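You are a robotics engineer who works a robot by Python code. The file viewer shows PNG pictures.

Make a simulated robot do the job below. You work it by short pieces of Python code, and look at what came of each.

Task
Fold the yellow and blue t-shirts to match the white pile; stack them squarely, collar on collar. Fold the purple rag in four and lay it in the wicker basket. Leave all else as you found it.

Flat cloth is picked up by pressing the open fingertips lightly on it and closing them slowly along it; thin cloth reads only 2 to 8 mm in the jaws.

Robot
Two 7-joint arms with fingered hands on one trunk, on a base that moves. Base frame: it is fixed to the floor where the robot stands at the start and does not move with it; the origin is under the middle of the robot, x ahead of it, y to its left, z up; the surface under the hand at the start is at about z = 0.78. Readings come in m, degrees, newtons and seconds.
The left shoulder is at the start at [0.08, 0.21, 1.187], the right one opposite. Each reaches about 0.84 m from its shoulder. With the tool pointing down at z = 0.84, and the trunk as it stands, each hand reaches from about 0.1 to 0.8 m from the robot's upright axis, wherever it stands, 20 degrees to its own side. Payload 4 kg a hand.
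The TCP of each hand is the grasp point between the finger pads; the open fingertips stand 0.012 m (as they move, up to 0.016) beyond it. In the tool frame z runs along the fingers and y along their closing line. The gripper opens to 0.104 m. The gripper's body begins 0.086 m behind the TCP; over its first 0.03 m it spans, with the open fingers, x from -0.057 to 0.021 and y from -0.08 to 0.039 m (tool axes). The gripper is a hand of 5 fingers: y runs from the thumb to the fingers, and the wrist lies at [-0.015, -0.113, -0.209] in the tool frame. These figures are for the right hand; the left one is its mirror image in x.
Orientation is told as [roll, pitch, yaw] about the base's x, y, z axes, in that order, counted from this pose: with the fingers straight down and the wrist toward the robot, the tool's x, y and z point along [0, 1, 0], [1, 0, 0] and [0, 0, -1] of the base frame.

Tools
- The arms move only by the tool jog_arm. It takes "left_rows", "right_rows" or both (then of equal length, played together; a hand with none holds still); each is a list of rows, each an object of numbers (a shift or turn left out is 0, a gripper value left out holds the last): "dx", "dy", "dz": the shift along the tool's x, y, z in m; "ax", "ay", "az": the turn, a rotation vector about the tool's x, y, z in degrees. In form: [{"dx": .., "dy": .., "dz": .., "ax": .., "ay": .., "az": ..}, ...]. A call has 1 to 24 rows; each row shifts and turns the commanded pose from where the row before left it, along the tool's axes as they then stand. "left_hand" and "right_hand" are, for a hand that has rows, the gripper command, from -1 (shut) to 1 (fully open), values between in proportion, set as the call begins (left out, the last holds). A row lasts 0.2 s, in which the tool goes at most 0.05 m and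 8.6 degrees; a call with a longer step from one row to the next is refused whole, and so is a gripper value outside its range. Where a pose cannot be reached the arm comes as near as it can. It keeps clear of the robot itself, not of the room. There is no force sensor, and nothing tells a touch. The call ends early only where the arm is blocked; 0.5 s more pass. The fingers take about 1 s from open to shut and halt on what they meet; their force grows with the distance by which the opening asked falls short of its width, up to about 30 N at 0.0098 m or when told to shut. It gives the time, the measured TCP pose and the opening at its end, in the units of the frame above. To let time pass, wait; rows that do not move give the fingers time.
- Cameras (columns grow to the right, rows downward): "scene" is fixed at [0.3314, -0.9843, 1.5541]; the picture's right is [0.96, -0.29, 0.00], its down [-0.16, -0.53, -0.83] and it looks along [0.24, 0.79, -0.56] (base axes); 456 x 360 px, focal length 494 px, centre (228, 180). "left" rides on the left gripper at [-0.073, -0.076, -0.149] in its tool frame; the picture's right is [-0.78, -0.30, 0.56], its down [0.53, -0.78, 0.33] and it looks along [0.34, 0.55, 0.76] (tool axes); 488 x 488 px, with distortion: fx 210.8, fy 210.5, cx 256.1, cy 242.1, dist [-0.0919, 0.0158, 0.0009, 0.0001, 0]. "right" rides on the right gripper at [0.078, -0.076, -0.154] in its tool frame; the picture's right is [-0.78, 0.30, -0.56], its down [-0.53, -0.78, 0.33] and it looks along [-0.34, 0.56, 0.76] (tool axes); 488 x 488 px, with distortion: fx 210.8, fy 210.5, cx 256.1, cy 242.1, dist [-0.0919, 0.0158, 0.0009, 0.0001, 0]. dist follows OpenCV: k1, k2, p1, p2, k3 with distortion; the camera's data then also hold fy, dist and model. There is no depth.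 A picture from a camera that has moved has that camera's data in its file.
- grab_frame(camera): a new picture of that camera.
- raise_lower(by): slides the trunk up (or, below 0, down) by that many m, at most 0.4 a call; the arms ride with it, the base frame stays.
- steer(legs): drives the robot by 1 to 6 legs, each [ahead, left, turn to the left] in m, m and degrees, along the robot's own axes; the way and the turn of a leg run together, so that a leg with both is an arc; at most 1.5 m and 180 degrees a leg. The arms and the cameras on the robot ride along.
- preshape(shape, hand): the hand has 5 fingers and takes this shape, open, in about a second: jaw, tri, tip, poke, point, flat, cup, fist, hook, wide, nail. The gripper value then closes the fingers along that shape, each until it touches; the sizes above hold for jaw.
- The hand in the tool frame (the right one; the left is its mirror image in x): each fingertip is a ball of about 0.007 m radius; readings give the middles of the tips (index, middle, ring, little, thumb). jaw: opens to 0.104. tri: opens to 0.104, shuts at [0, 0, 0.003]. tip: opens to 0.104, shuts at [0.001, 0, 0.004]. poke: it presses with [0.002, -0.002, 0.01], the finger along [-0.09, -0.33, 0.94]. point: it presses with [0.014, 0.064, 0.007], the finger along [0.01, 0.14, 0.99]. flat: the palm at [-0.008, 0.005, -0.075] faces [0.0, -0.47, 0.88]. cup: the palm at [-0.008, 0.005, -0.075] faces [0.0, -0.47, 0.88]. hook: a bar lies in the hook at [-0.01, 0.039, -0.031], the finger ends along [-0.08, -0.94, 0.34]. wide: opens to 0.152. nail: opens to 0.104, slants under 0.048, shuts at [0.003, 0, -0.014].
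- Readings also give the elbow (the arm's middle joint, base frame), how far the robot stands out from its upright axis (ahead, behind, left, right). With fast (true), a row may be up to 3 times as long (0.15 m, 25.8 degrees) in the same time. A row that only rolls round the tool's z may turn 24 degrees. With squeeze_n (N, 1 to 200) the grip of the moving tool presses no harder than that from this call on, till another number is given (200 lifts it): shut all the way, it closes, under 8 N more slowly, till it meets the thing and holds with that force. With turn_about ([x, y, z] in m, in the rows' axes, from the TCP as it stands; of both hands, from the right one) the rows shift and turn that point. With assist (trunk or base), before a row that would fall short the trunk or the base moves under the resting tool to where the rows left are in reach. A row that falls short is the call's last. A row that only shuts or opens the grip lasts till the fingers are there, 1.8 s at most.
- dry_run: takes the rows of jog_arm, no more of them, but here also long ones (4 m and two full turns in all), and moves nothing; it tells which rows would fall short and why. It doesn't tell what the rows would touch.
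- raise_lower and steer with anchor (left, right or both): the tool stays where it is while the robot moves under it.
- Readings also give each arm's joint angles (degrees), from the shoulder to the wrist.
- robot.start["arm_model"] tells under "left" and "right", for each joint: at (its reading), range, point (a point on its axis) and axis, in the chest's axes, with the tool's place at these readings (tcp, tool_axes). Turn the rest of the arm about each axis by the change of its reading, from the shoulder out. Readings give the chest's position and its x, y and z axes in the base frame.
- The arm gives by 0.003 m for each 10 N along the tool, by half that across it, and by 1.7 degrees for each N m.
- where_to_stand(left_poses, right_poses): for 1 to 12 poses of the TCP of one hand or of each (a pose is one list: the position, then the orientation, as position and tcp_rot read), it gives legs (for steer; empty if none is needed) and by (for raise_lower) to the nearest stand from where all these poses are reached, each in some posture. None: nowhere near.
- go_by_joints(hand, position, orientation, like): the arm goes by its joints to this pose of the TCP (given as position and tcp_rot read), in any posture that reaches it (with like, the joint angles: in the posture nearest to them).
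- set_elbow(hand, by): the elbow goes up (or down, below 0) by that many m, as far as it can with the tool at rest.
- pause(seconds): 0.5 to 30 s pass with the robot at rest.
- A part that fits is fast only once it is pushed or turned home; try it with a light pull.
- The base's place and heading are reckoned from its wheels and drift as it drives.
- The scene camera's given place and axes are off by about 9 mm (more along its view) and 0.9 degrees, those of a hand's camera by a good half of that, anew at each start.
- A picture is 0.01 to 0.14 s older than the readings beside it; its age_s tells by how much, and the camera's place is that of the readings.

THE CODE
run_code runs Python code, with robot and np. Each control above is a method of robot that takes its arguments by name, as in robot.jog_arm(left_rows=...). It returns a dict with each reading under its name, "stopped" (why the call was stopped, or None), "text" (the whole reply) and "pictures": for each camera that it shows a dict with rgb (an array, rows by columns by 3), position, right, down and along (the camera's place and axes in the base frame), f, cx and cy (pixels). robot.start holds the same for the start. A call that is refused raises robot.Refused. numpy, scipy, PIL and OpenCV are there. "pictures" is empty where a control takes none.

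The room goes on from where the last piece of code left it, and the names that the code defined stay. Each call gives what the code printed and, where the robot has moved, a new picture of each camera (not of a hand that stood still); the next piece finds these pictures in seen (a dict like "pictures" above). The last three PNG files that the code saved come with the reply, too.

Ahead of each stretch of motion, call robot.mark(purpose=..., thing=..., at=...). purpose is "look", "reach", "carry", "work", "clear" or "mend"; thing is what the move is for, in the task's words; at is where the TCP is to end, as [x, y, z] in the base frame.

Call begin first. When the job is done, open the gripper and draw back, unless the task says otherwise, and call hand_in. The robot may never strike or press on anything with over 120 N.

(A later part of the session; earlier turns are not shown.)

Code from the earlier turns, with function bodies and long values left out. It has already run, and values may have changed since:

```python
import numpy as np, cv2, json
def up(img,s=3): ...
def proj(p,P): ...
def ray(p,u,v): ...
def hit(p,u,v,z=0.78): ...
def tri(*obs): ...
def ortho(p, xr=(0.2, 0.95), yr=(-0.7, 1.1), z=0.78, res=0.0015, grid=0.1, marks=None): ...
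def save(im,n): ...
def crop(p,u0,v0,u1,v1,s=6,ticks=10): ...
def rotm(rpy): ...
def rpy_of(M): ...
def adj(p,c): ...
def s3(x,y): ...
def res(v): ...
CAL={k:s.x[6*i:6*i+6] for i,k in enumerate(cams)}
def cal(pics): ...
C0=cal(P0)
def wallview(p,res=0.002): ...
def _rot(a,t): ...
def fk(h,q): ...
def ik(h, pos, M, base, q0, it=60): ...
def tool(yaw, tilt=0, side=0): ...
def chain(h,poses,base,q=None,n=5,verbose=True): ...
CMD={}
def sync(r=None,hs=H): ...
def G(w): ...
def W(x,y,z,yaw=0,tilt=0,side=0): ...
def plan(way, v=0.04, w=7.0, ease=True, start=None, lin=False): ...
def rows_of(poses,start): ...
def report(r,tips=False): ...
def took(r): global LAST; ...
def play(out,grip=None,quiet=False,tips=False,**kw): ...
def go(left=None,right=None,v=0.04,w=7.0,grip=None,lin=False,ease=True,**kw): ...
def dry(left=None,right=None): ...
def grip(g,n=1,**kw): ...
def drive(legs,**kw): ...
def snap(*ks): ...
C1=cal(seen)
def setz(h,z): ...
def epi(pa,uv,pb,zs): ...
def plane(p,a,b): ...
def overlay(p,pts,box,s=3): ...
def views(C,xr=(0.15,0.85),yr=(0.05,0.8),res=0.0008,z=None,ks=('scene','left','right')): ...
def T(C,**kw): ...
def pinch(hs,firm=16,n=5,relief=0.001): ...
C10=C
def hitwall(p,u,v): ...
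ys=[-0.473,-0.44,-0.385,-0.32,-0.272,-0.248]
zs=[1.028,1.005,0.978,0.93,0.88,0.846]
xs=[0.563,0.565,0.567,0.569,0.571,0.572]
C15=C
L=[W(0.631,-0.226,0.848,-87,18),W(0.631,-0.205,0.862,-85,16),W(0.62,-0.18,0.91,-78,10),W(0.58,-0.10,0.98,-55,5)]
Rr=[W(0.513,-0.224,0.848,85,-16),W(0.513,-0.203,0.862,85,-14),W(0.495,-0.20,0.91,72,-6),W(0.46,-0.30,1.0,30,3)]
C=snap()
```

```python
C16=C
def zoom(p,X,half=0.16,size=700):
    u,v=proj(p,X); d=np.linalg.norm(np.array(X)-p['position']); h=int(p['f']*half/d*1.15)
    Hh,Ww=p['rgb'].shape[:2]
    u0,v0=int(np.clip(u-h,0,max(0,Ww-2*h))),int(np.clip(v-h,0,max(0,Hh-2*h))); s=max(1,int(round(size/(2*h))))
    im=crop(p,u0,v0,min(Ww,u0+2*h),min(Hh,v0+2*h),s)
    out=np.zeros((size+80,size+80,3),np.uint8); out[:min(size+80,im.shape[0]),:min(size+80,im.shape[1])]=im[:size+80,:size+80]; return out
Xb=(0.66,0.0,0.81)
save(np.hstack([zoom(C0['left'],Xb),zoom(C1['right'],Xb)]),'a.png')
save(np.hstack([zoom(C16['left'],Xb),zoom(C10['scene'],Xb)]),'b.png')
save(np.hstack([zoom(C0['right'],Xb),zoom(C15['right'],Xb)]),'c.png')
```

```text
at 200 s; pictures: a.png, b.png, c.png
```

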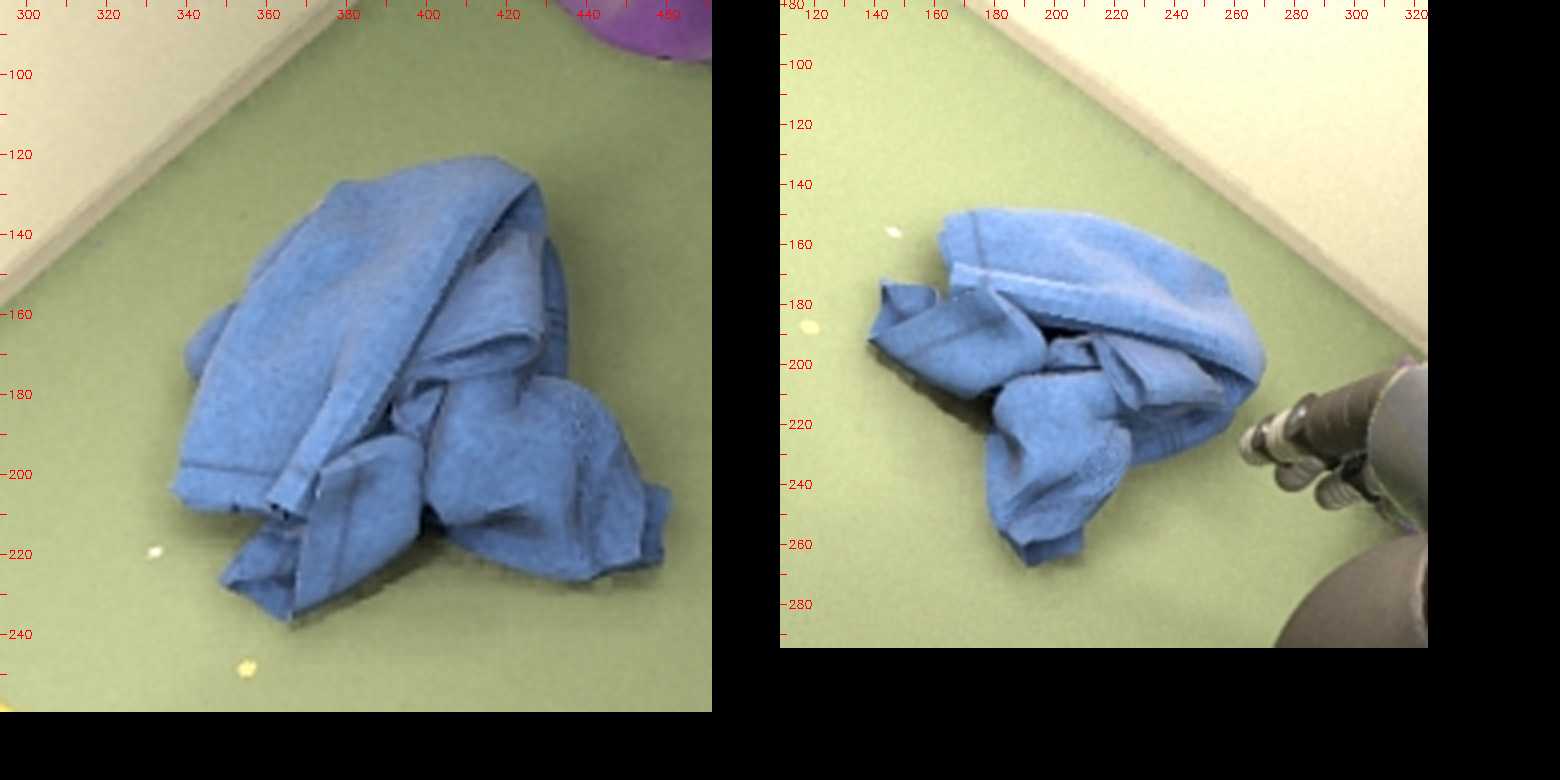

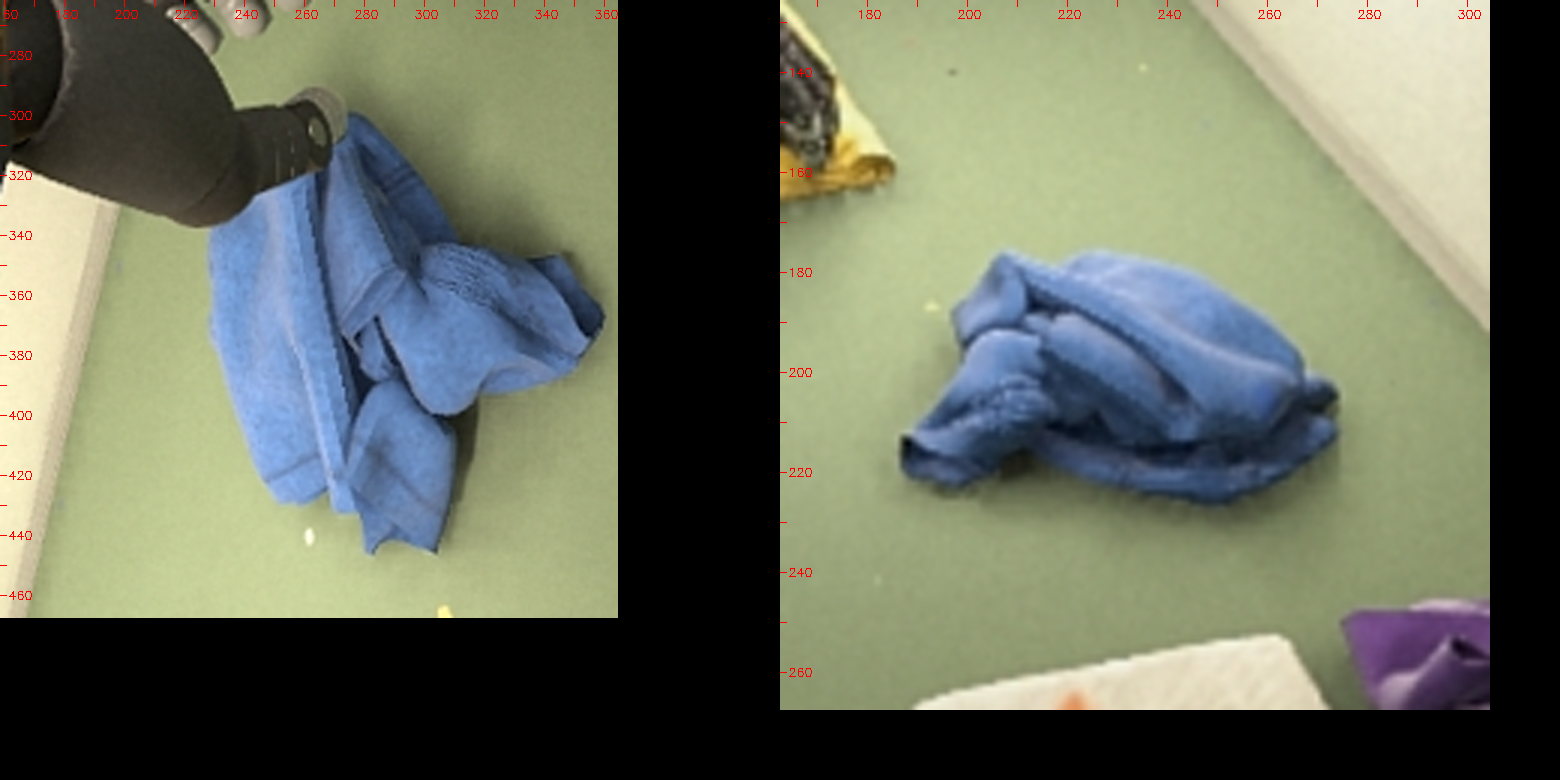

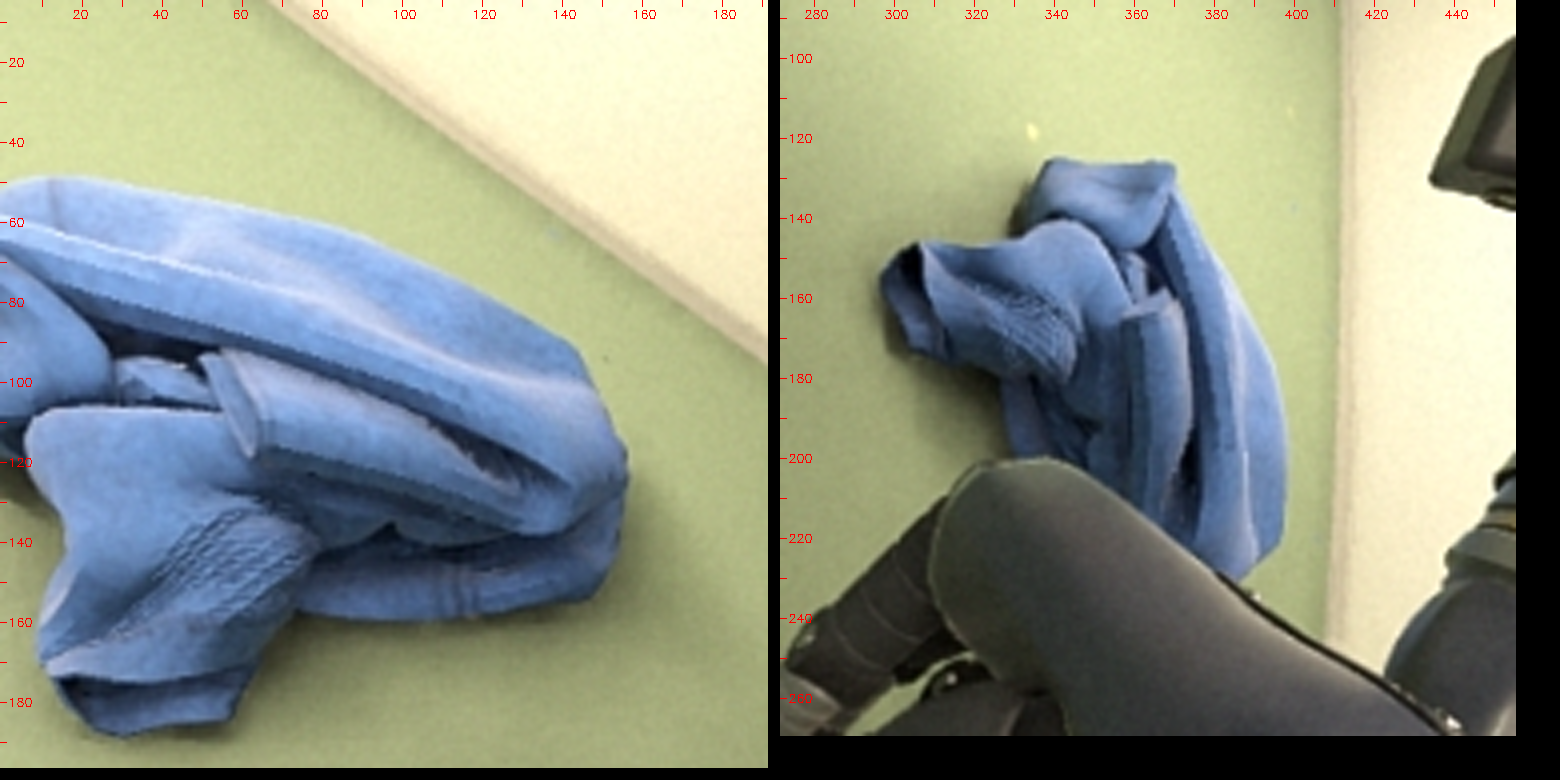

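```python
robot.mark(purpose='reach',thing='blue t-shirt hem corner',at=[0.64,0.06,0.83])
r=drive([[-0.05,0.57,0.6]])
C=snap(); C17=C
print(tri((C0['left'],366,209),(C1['right'],166,174)), tri((C0['left'],339,206),(C1['right'],163,153)))
```

```text
t=203.1 stop=None base=[-0.0121, 0.1596, -1.0] chest z=1.1881
 l pos=[0.5391, 0.4686, 0.9799] rot=[0.0, -5.1, -55.4] open=0.0248 err_mm=[0. 0. 0.] 0.0deg elb=[0.239, 0.53, 1.001] q=[43, 55, -24, 73, 63, -102, -54]
 r pos=[0.4179, 0.2706, 1.0002] rot=[0.0, -3.1, 29.6] open=0.0248 err_mm=[0. 0. 0.] 0.0deg elb=[0.332, -0.069, 1.056] q=[-1, 66, -64, 101, 34, -94, 50]
(array([0.60263782, 0.06712971, 0.83760618]), [0.0003, 0.0003]) (array([0.64887286, 0.09481668, 0.81409794]), [0.0, 0.0])
at 203 s; pictures: scene, right, left
```

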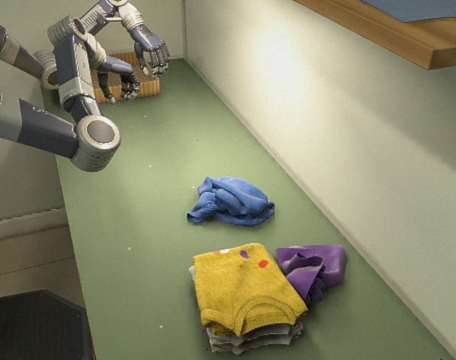

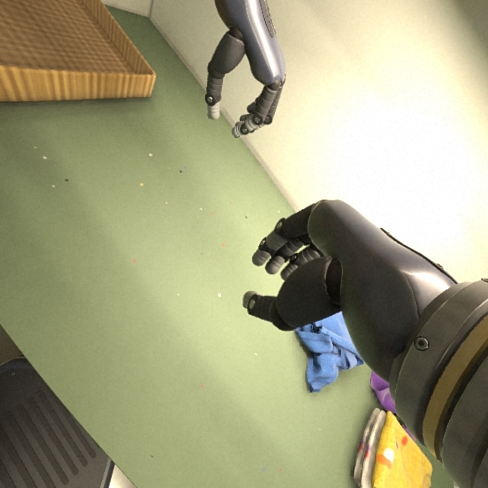

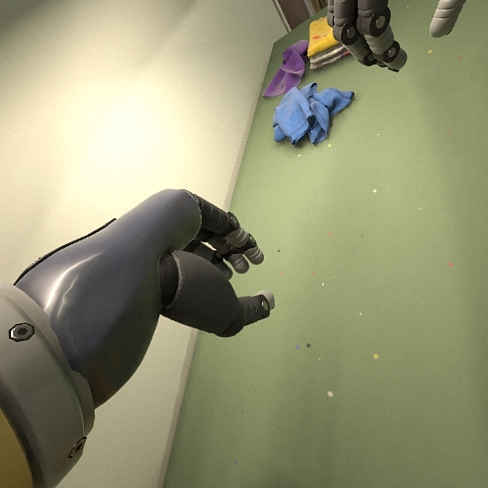

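```python
L=[W(0.57,0.24,0.94,-35,3),W(0.605,0.13,0.90,-25,2)]
Rr=[W(0.42,0.06,0.98,22,3),W(0.44,-0.08,0.95,20,5)]
dry(L,Rr)
r=go(L,Rr,v=0.045,grip={'left':0.04})
C=snap(); C18=C
Xc=(0.62,0.06,0.82)
save(zoom(C['left'],Xc,0.12,1000),'a.png'); save(zoom(C['right'],Xc,0.12,1000),'b.png')
```

```text
every row is in reach
left fingertips at the last pose, as now bent (base frame): [[0.621, 0.115, 0.897], [0.628, 0.131, 0.897], [0.636, 0.146, 0.901], [0.643, 0.159, 0.913], [0.588, 0.137, 0.896]]
right fingertips at the last pose, as now bent (base frame): [[0.456, -0.069, 0.947], [0.462, -0.085, 0.947], [0.469, -0.101, 0.951], [0.475, -0.115, 0.963], [0.422, -0.088, 0.945]]
t=206.3 stop=None base=[-0.0148, 0.1567, -0.6] chest z=1.1875
 l pos=[0.6055, 0.1286, 0.9003] rot=[0.3, -2.1, -24.9] open=0.04 err_mm=[ 0.5 -1.4  0.3] 0.3deg elb=[0.292, 0.374, 0.985] q=[0, 51, -38, 69, 21, -72, 14]
 r pos=[0.4402, -0.0815, 0.9495] rot=[0.2, -5.0, 20.2] open=0.0244 err_mm=[ 0.2 -1.5 -0.5] 0.3deg elb=[0.109, -0.25, 0.965] q=[71, 44, -67, 118, 49, -83, 3]
at 206 s; pictures: scene, right, left, a.png, b.png
```

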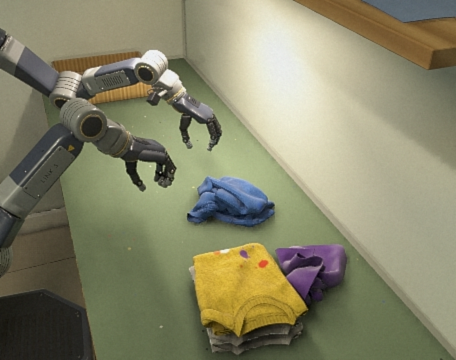

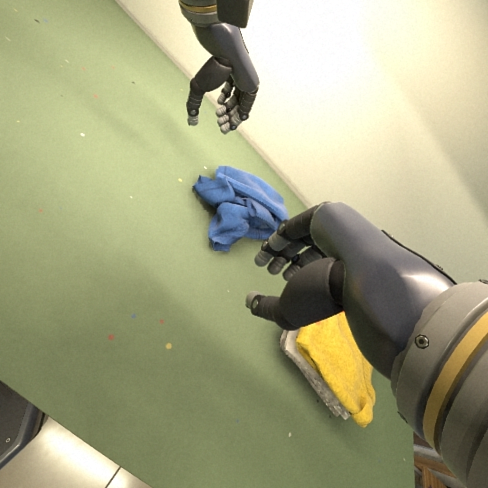

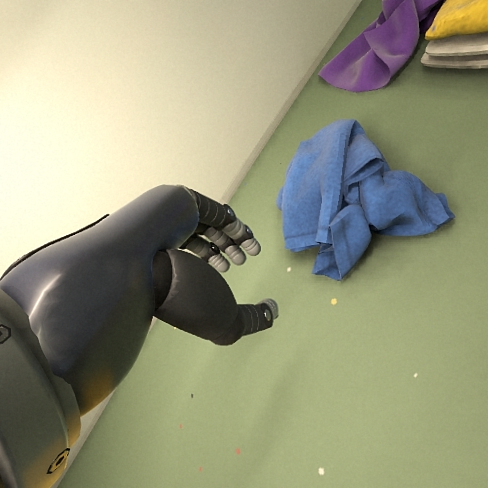

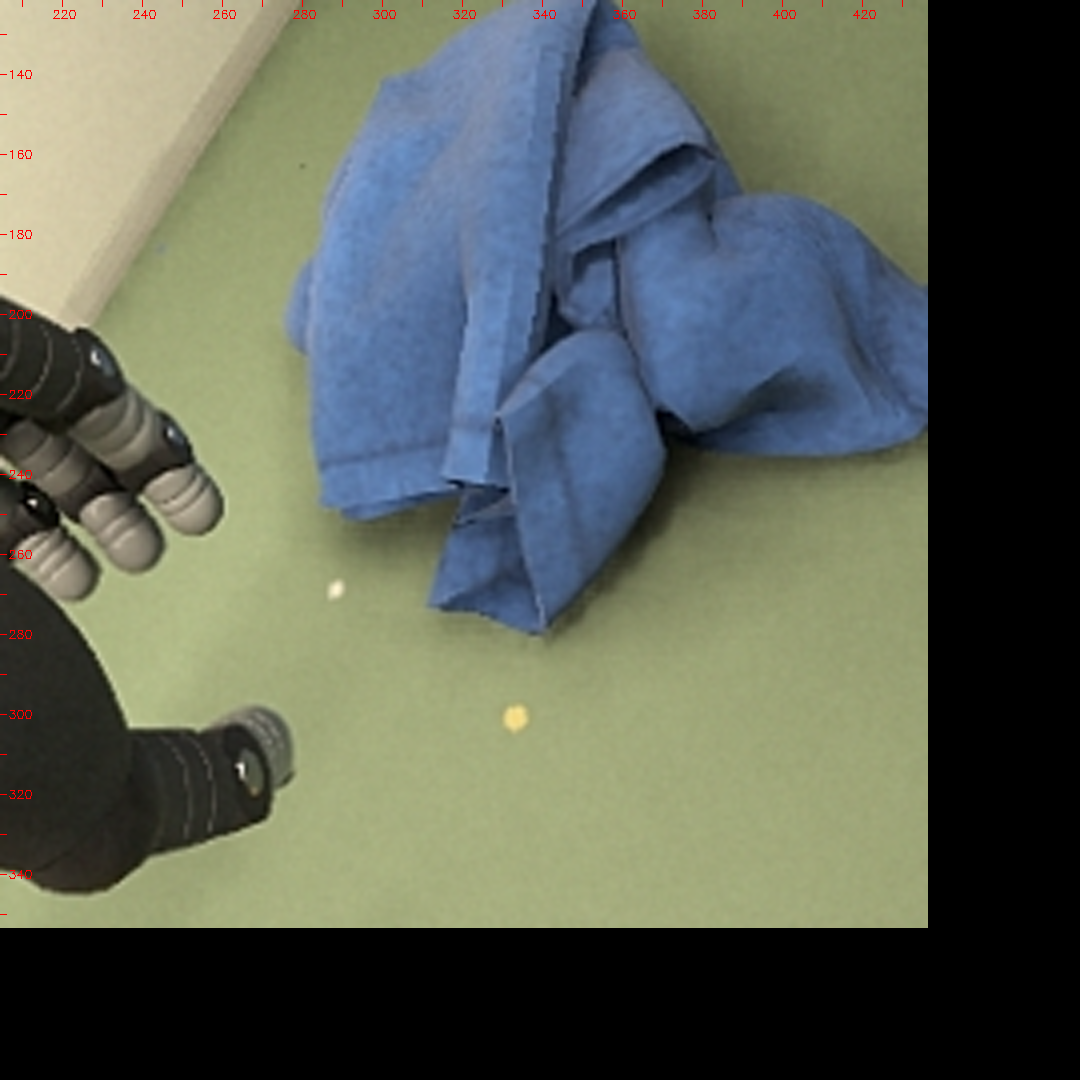

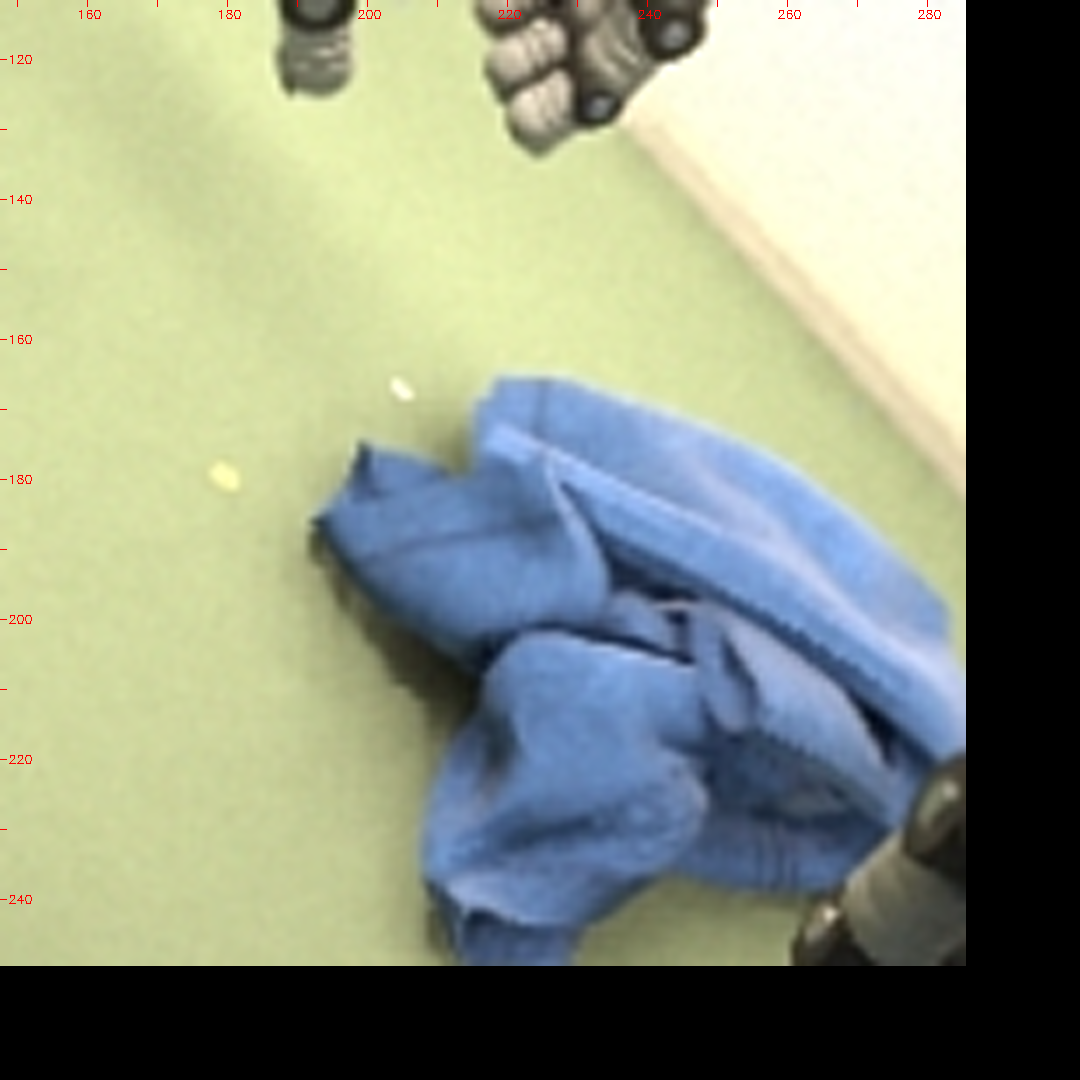

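```python
print('stitch far',T(C,l=(284,237.5),r=(225,166)))
print('edge far',T(C,l=(285,247),r=(219,165.5)))
print('edge ridge',T(C,l=(315.5,240),r=(215.5,173)))
print('ridge mid',T(C,l=(322,195),r=(245,183)))
print('neighbour top',T(C,l=(328.5,226),r=(225,177)))
print('neighbour low',T(C,l=(340,279),r=(192.5,186)))
print('crumb',T(C,l=(288.5,269),r=(205,167)),T(C,l=(333,301),r=(179.5,179.5)))
```

```text
stitch far (array([0.6663, 0.0827, 0.8184]), [0.0014, 0.0014])
edge far (array([0.6611, 0.0919, 0.8114]), [0.0014, 0.0014])
edge ridge (array([0.6141, 0.0687, 0.8363]), [0.0018, 0.0018])
ridge mid (array([0.6339, 0.0231, 0.8534]), [0.0027, 0.0027])
neighbour top (array([0.6054, 0.0501, 0.8521]), [0.0013, 0.0013])
neighbour low (array([0.5859, 0.0841, 0.7928]), [0.0019, 0.0019])
crumb (array([0.6532, 0.1131, 0.7854]), [0.0022, 0.0022]) (array([0.5795, 0.1097, 0.7843]), [0.0016, 0.0016])
at 206 s; pictures: none, as the robot has not moved
```

```python
Mg=tool(-65,42); Pg=np.array([0.643,0.064,0.828])
L=[(Pg-0.055*Mg[:,2]-0.008*Mg[:,1],Mg),(Pg,Mg)]
dry(L)
go(L,None,v=[0.03,0.018],w=8,grip={'left':0.05},quiet=True)
Cb=snap('left','right')
r=play({'left':[CMD['left']]*7},{'left':0},squeeze_n=12,tips=True)
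C=snap()
save(np.hstack([crop(c['left'],170,150,400,380,3) for c in (Cb,C)]),'a.png')
save(np.hstack([crop(c['right'],160,110,300,260,5) for c in (Cb,C)]),'b.png')
```

```text
every row is in reach
left fingertips at the last pose, as now bent (base frame): [[0.648, 0.04, 0.843], [0.664, 0.047, 0.843], [0.678, 0.056, 0.847], [0.689, 0.069, 0.856], [0.636, 0.08, 0.807]]
t=212.1 stop=None base=[-0.0148, 0.1567, -0.6] chest z=1.1875
 l pos=[0.6443, 0.063, 0.8279] rot=[0.2, -41.9, -65.2] open=0.0 err_mm=[ 1.3 -1.  -0.1] 0.2deg elb=[0.278, 0.354, 0.972] q=[-4, 48, -20, 28, 104, -49, -102]
   tips=[[-0.004, -0.0004, 0.0035], [0.0107, 0.0009, 0.0051], [0.028, -0.0004, -0.0005], [0.0419, 0.0016, -0.0123], [0.0005, -0.0086, 0.0043]] z=[0.825  0.8247 0.8281 0.8382 0.819 ]
 r pos=[0.4407, -0.0812, 0.9498] rot=[0.2, -5.0, 20.2] open=0.0244 err_mm=[ 0.7 -1.2 -0.2] 0.3deg elb=[0.109, -0.25, 0.965] q=[71, 44, -67, 118, 49, -83, 3]
   tips=[[0.0059, 0.0185, 0.0033], [-0.0116, 0.0188, 0.0042], [-0.0273, 0.0209, -0.0002], [-0.044, 0.0223, -0.0118], [-0.0002, -0.0206, 0.0028]] z=[0.9481 0.9472 0.9517 0.9633 0.9452]
at 212 s; pictures: scene, left, a.png, b.png
```

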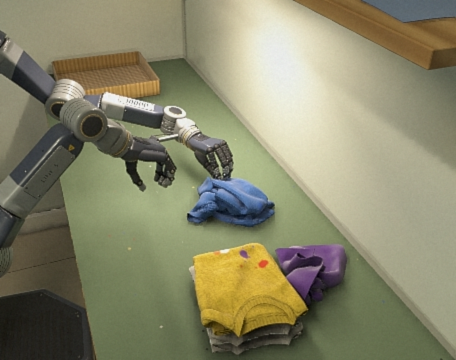

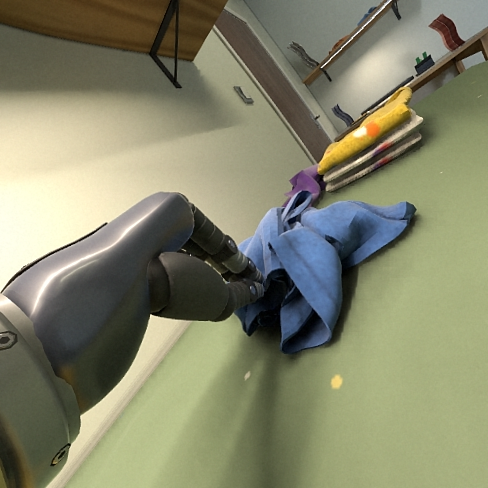

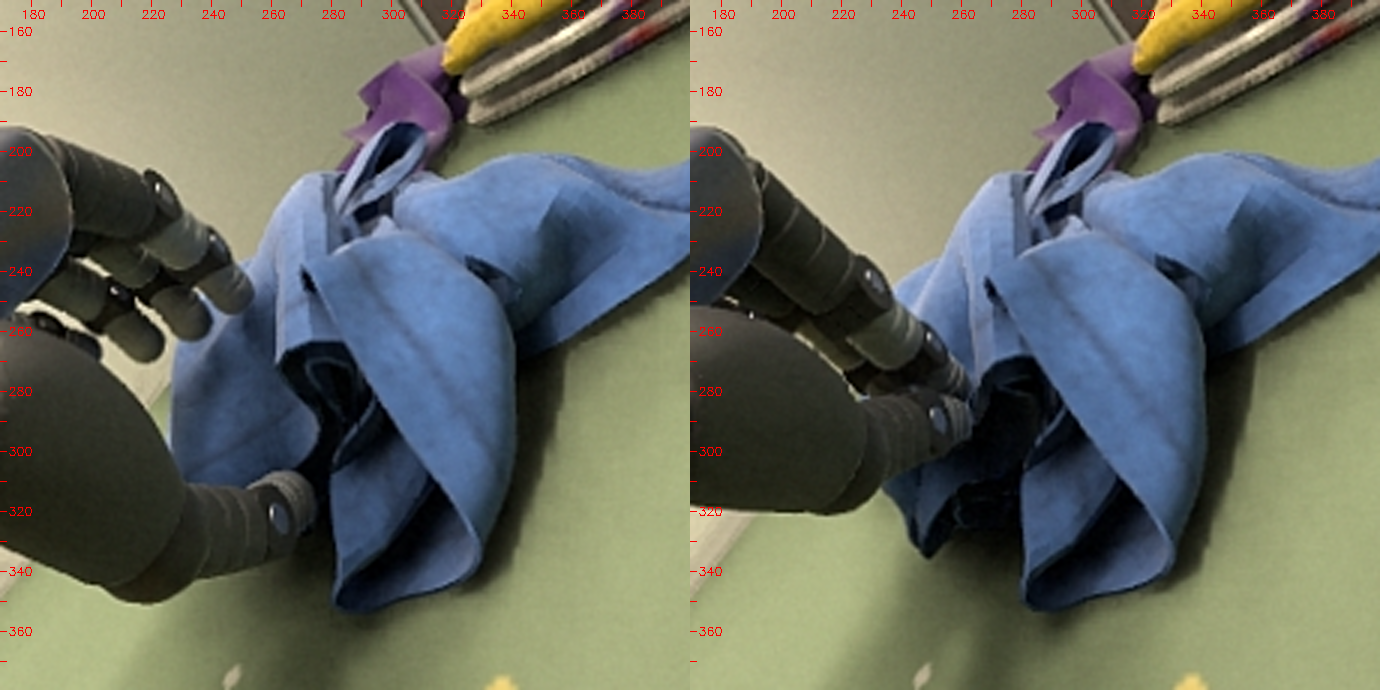

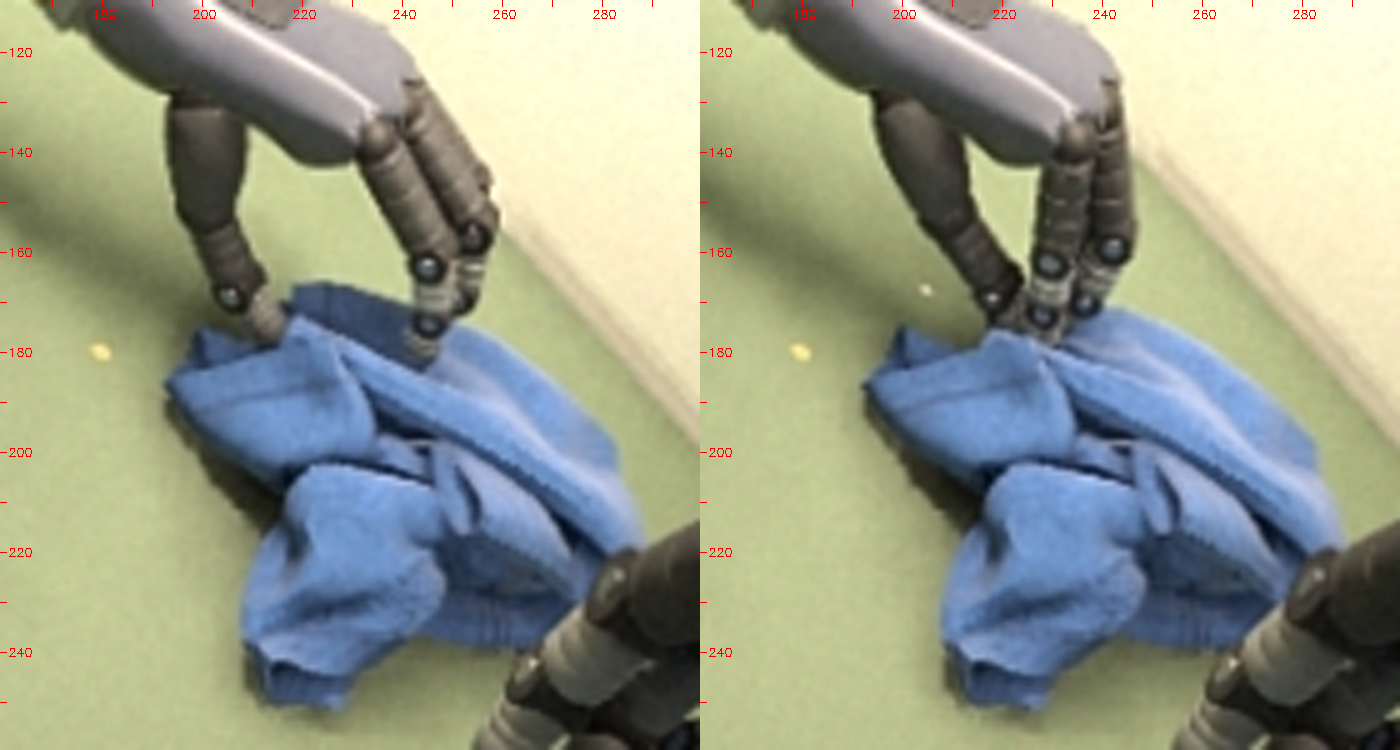

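```python
robot.mark(purpose='work',thing='blue t-shirt',at=[0.43,0.25,1.25])
r=go([W(0.635,0.07,0.87,-65,38),W(0.59,0.12,0.98,-60,32)],None,v=0.025,tips=True)
C=snap()
save(crop(C['scene'],120,60,320,260,5),'a.png')
```

```text
t=214.3 stop=None base=[-0.0148, 0.1567, -0.6] chest z=1.1883
 l pos=[0.5913, 0.1195, 0.9798] rot=[0.3, -31.9, -60.0] open=0.0 err_mm=[ 1.3 -0.5 -0.2] 0.3deg elb=[0.26, 0.435, 0.966] q=[17, 45, -39, 78, 68, -55, -39]
   tips=[[-0.004, -0.0004, 0.0035], [0.0107, 0.0009, 0.0051], [0.028, -0.0004, -0.0005], [0.0419, 0.0016, -0.0123], [0.0005, -0.0086, 0.0043]] z=[0.9766 0.976  0.9801 0.9913 0.9716]
 r pos=[0.4408, -0.081, 0.9499] rot=[0.2, -5.0, 20.2] open=0.0244 err_mm=[ 0.8 -1.  -0.1] 0.3deg elb=[0.109, -0.25, 0.966] q=[71, 44, -67, 118, 49, -83, 3]
   tips=[[0.0059, 0.0185, 0.0033], [-0.0116, 0.0188, 0.0042], [-0.0273, 0.0209, -0.0002], [-0.044, 0.0223, -0.0118], [-0.0002, -0.0206, 0.0028]] z=[0.9482 0.9473 0.9518 0.9634 0.9453]
at 215 s; pictures: scene, left, a.png
```

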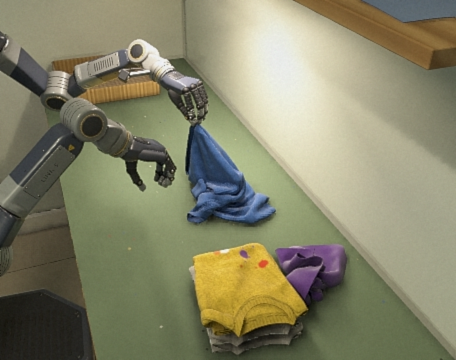

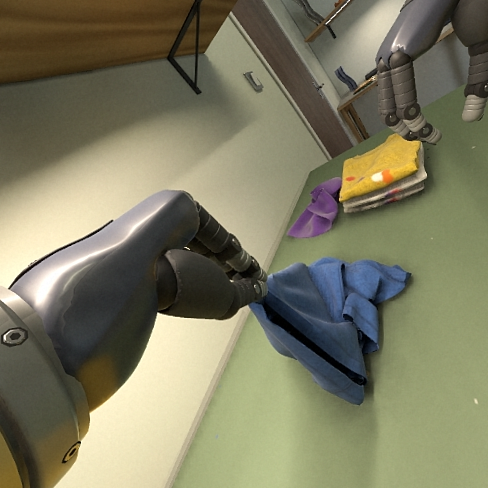

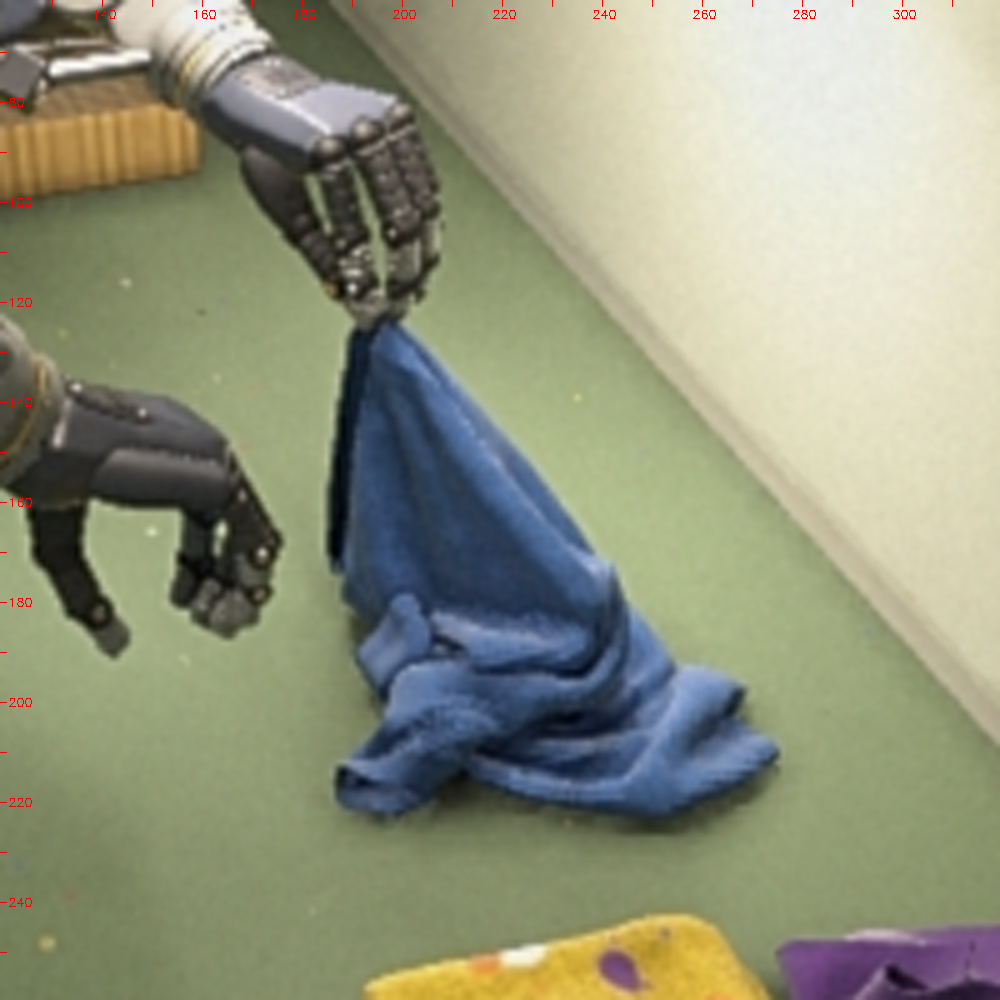

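```python
L=[W(0.51,0.20,1.12,-55,36),W(0.44,0.25,1.26,-50,45)]
Rr=[W(0.42,-0.06,0.98,42,15),W(0.40,-0.02,1.02,62,28)]
dry(L,Rr)
r=go(L,Rr,v=0.03,grip={'right':0.06},squeeze_n=13)
C=snap(); C19=C
save(crop(C['scene'],60,0,280,240,5),'a.png')
```

```text
every row is in reach
left fingertips at the last pose, as now bent (base frame): [[0.438, 0.244, 1.258], [0.451, 0.252, 1.257], [0.461, 0.266, 1.26], [0.468, 0.281, 1.27], [0.439, 0.251, 1.251]]
right fingertips at the last pose, as now bent (base frame): [[0.404, -0.002, 1.025], [0.419, -0.01, 1.025], [0.433, -0.019, 1.029], [0.445, -0.029, 1.041], [0.393, -0.036, 1.008]]
t=217.7 stop=None base=[-0.0148, 0.1567, -0.6] chest z=1.188
 l pos=[0.4401, 0.248, 1.26] rot=[0.2, -44.6, -50.2] open=0.0 err_mm=[ 0.1 -2.   0. ] 0.4deg elb=[0.28, 0.526, 1.045] q=[36, 65, -20, 117, 77, -81, 4]
 r pos=[0.4009, -0.0208, 1.0199] rot=[0.3, -28.0, 61.9] open=0.0588 err_mm=[ 0.9 -0.8 -0.1] 0.3deg elb=[0.094, -0.242, 0.956] q=[74, 42, -58, 113, 95, -82, -41]
at 220 s; pictures: scene, right, left, a.png
```

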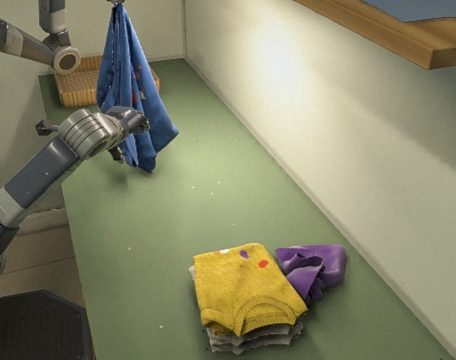

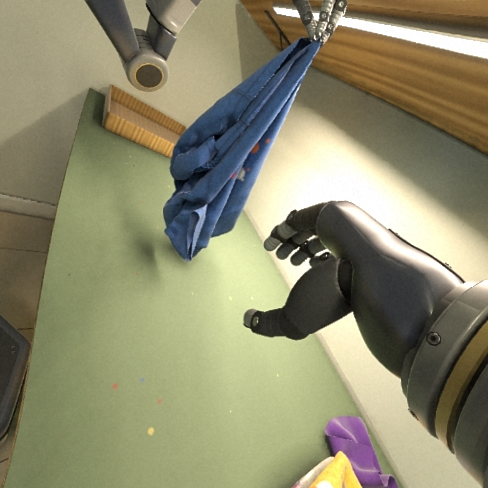

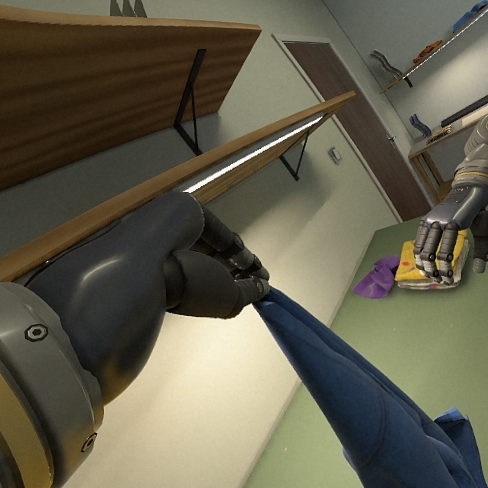

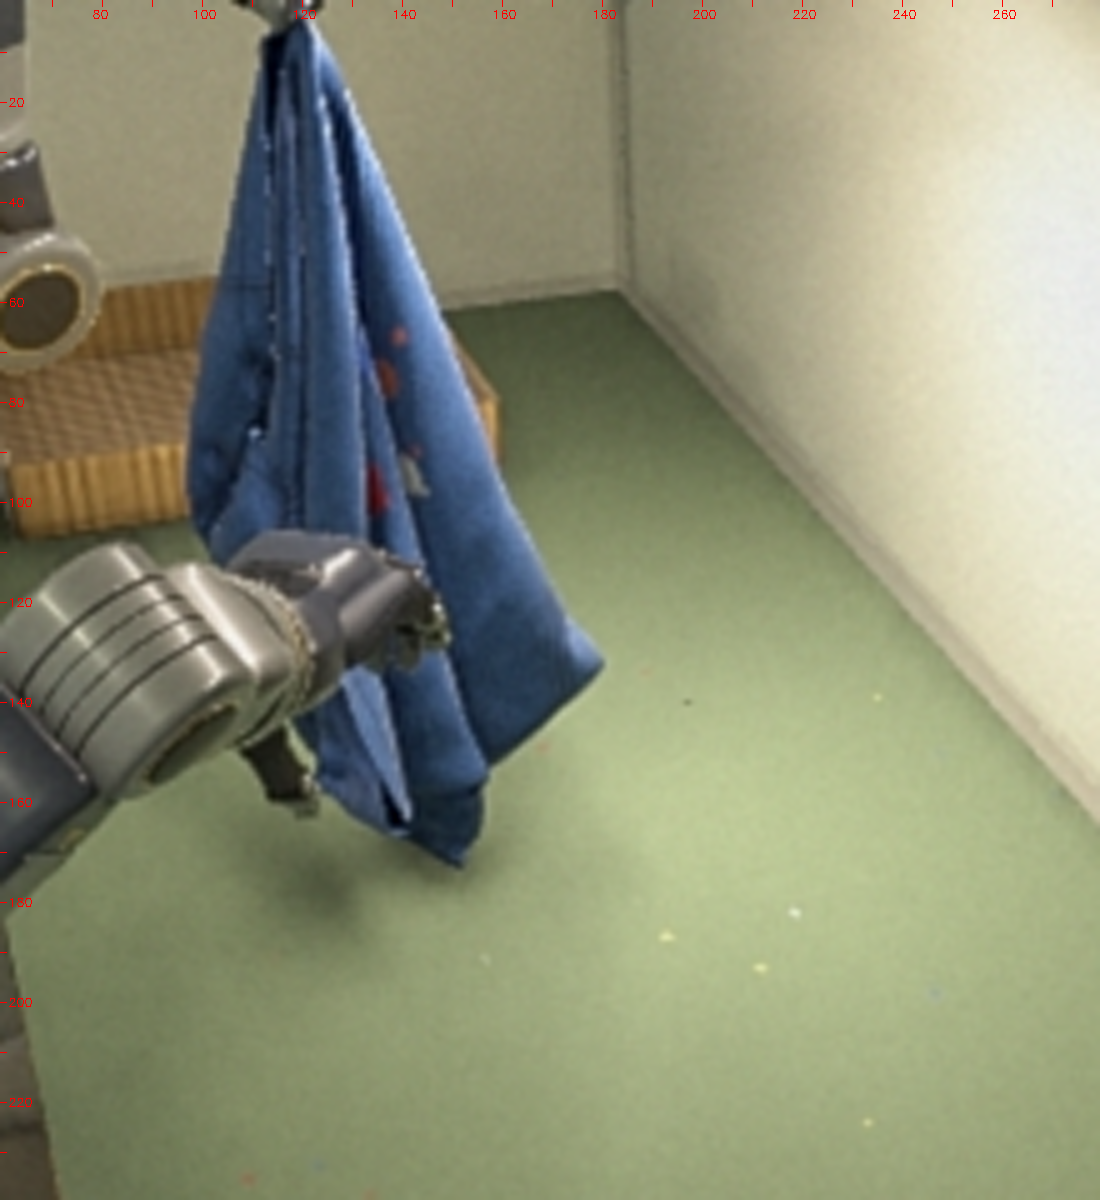

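```python
def bright(im,g=0.6): return (255*(im/255.)**g).astype(np.uint8)
save(bright(crop(C['right'],150,25,340,275,5)),'a.png')
save(bright(crop(C['left'],240,270,488,488,4)),'b.png')
save(bright(crop(C['scene'],85,0,190,180,6)),'c.png')
```

```text
at 220 s; pictures: a.png, b.png, c.png
```

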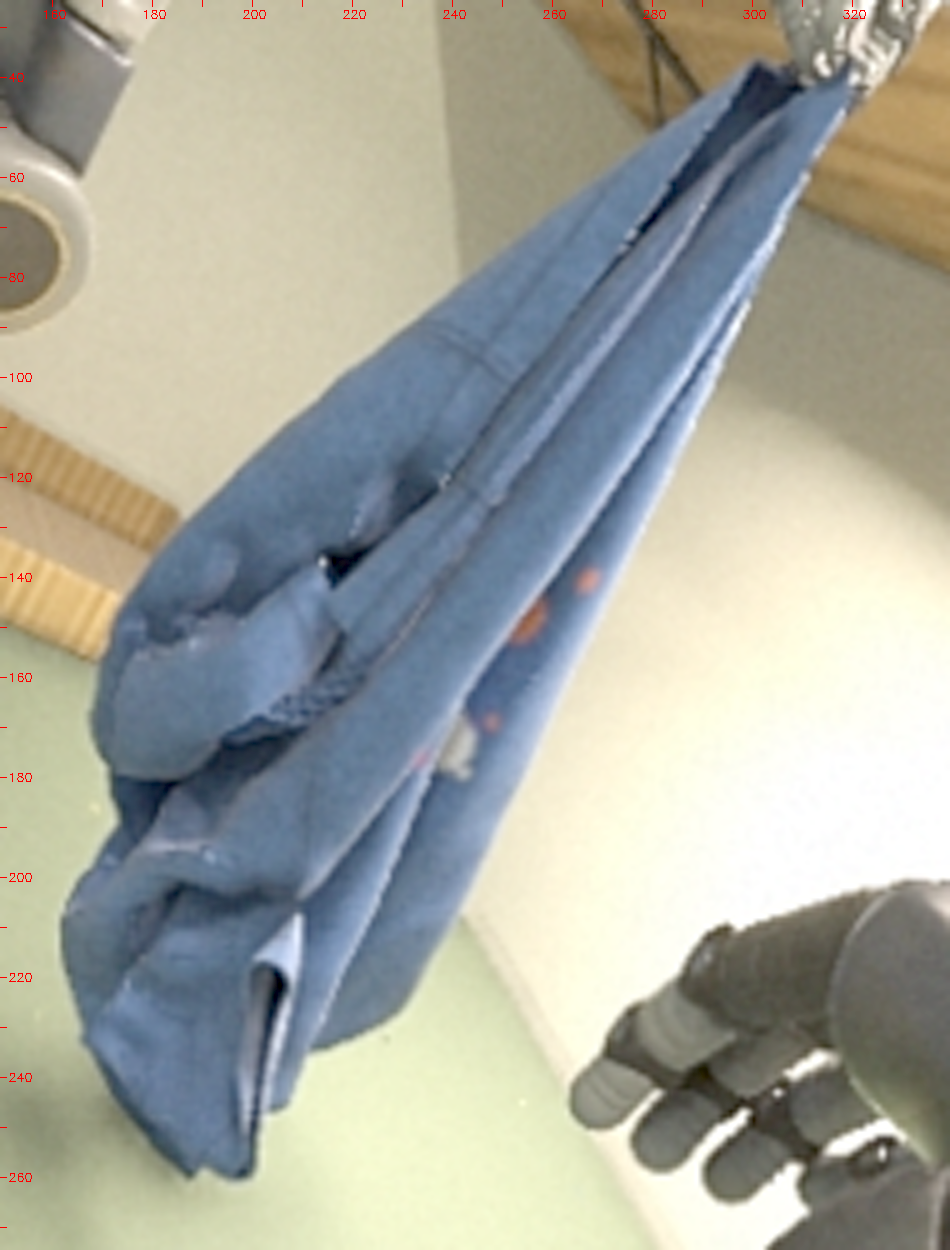

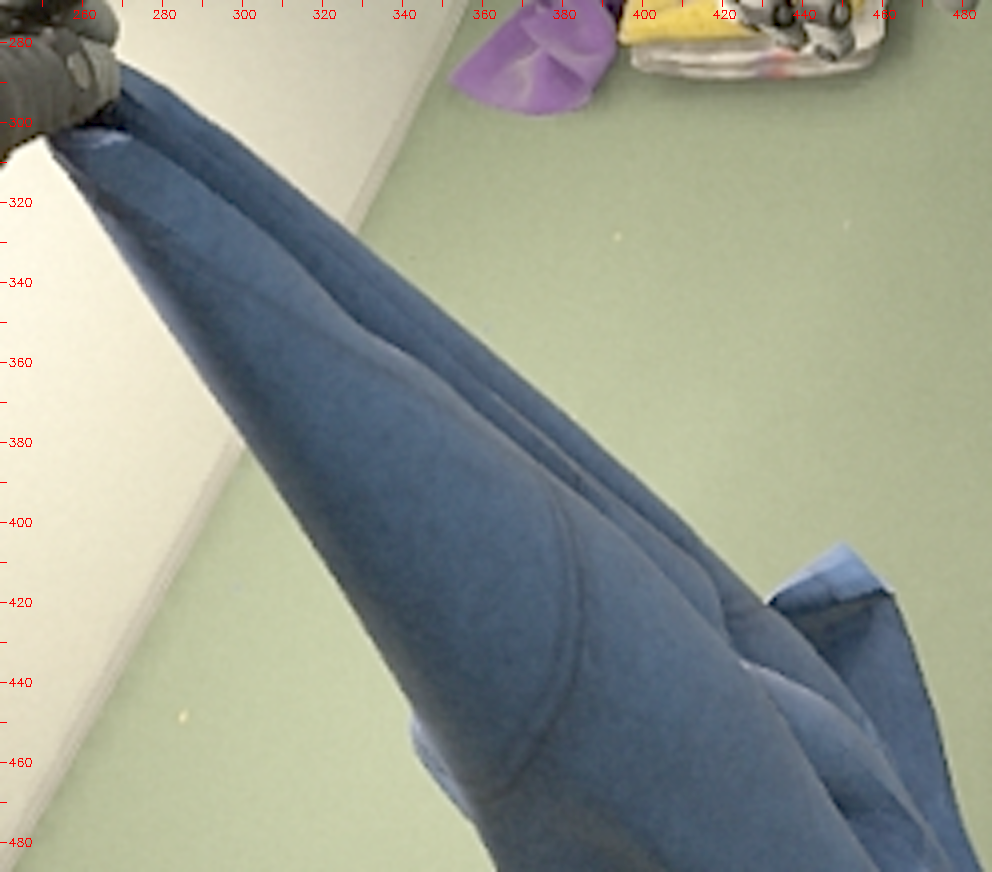

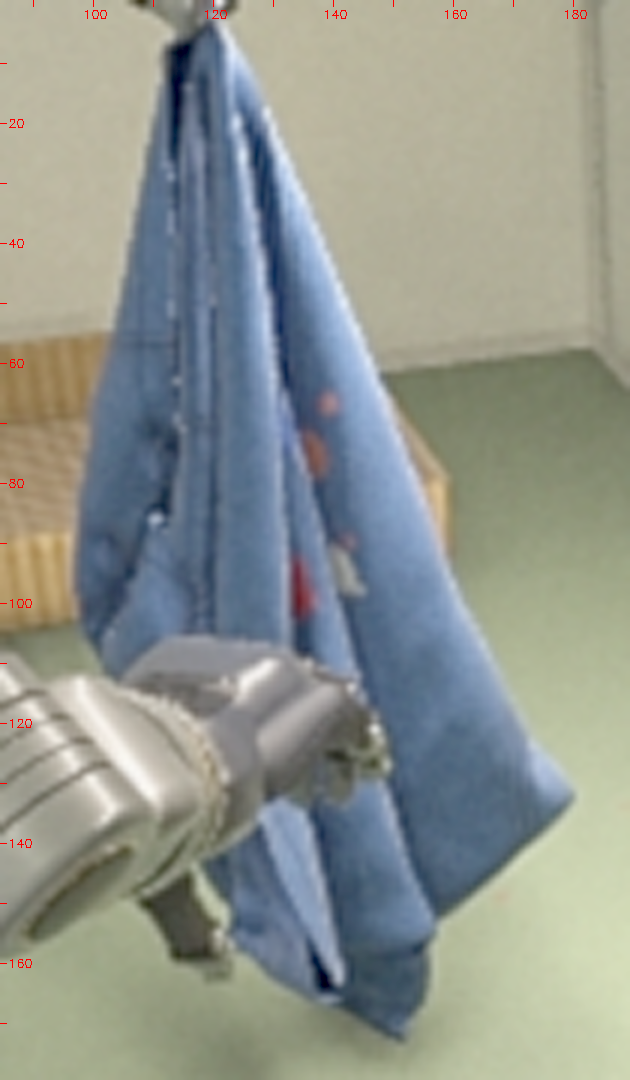

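```python
def enh(im,clip=3):
    l=cv2.cvtColor(im,cv2.COLOR_RGB2LAB); l[...,0]=cv2.createCLAHE(clip,(4,4)).apply(l[...,0]); return cv2.cvtColor(l,cv2.COLOR_LAB2RGB)
def avg(k,n=6):
    ps=[robot.grab_frame(camera=k)['pictures'][k] for _ in range(n)]
    p=dict(ps[-1]); p['rgb']=np.mean([np.array(q['rgb'],float) for q in ps],0).round().astype(np.uint8); return adj(p,CAL[k])
def snapa(*ks,n=4): return {k:avg(k,n) for k in ks or ('scene','left','right')}
C=snapa('scene','right'); C19b=C
save(np.hstack([enh(crop(C['right'],200,70,290,170,9)),enh(crop(C['scene'],92,30,142,105,12))]),'a.png')
print('A',T(C,r=(252,101),s=(113.5,57)))
for v in (68,72,76,80): print('B',v,T(C,r=(241,122),s=(115,v)))
print('loop low',T(C,r=(214,137),s=(110,86)))
```

```text
A (array([0.4105, 0.2179, 1.1276]), [0.0014, 0.0014])
B 68 (array([0.4125, 0.2162, 1.0973]), [0.0044, 0.0044])
B 72 (array([0.4085, 0.2027, 1.0954]), [0.0008, 0.0008])
B 76 (array([0.4045, 0.1891, 1.0937]), [0.0027, 0.0027])
B 80 (array([0.4004, 0.1755, 1.0921]), [0.0062, 0.0062])
loop low (array([0.3935, 0.2188, 1.0529]), [0.0015, 0.0015])
at 221 s; pictures: a.png
```

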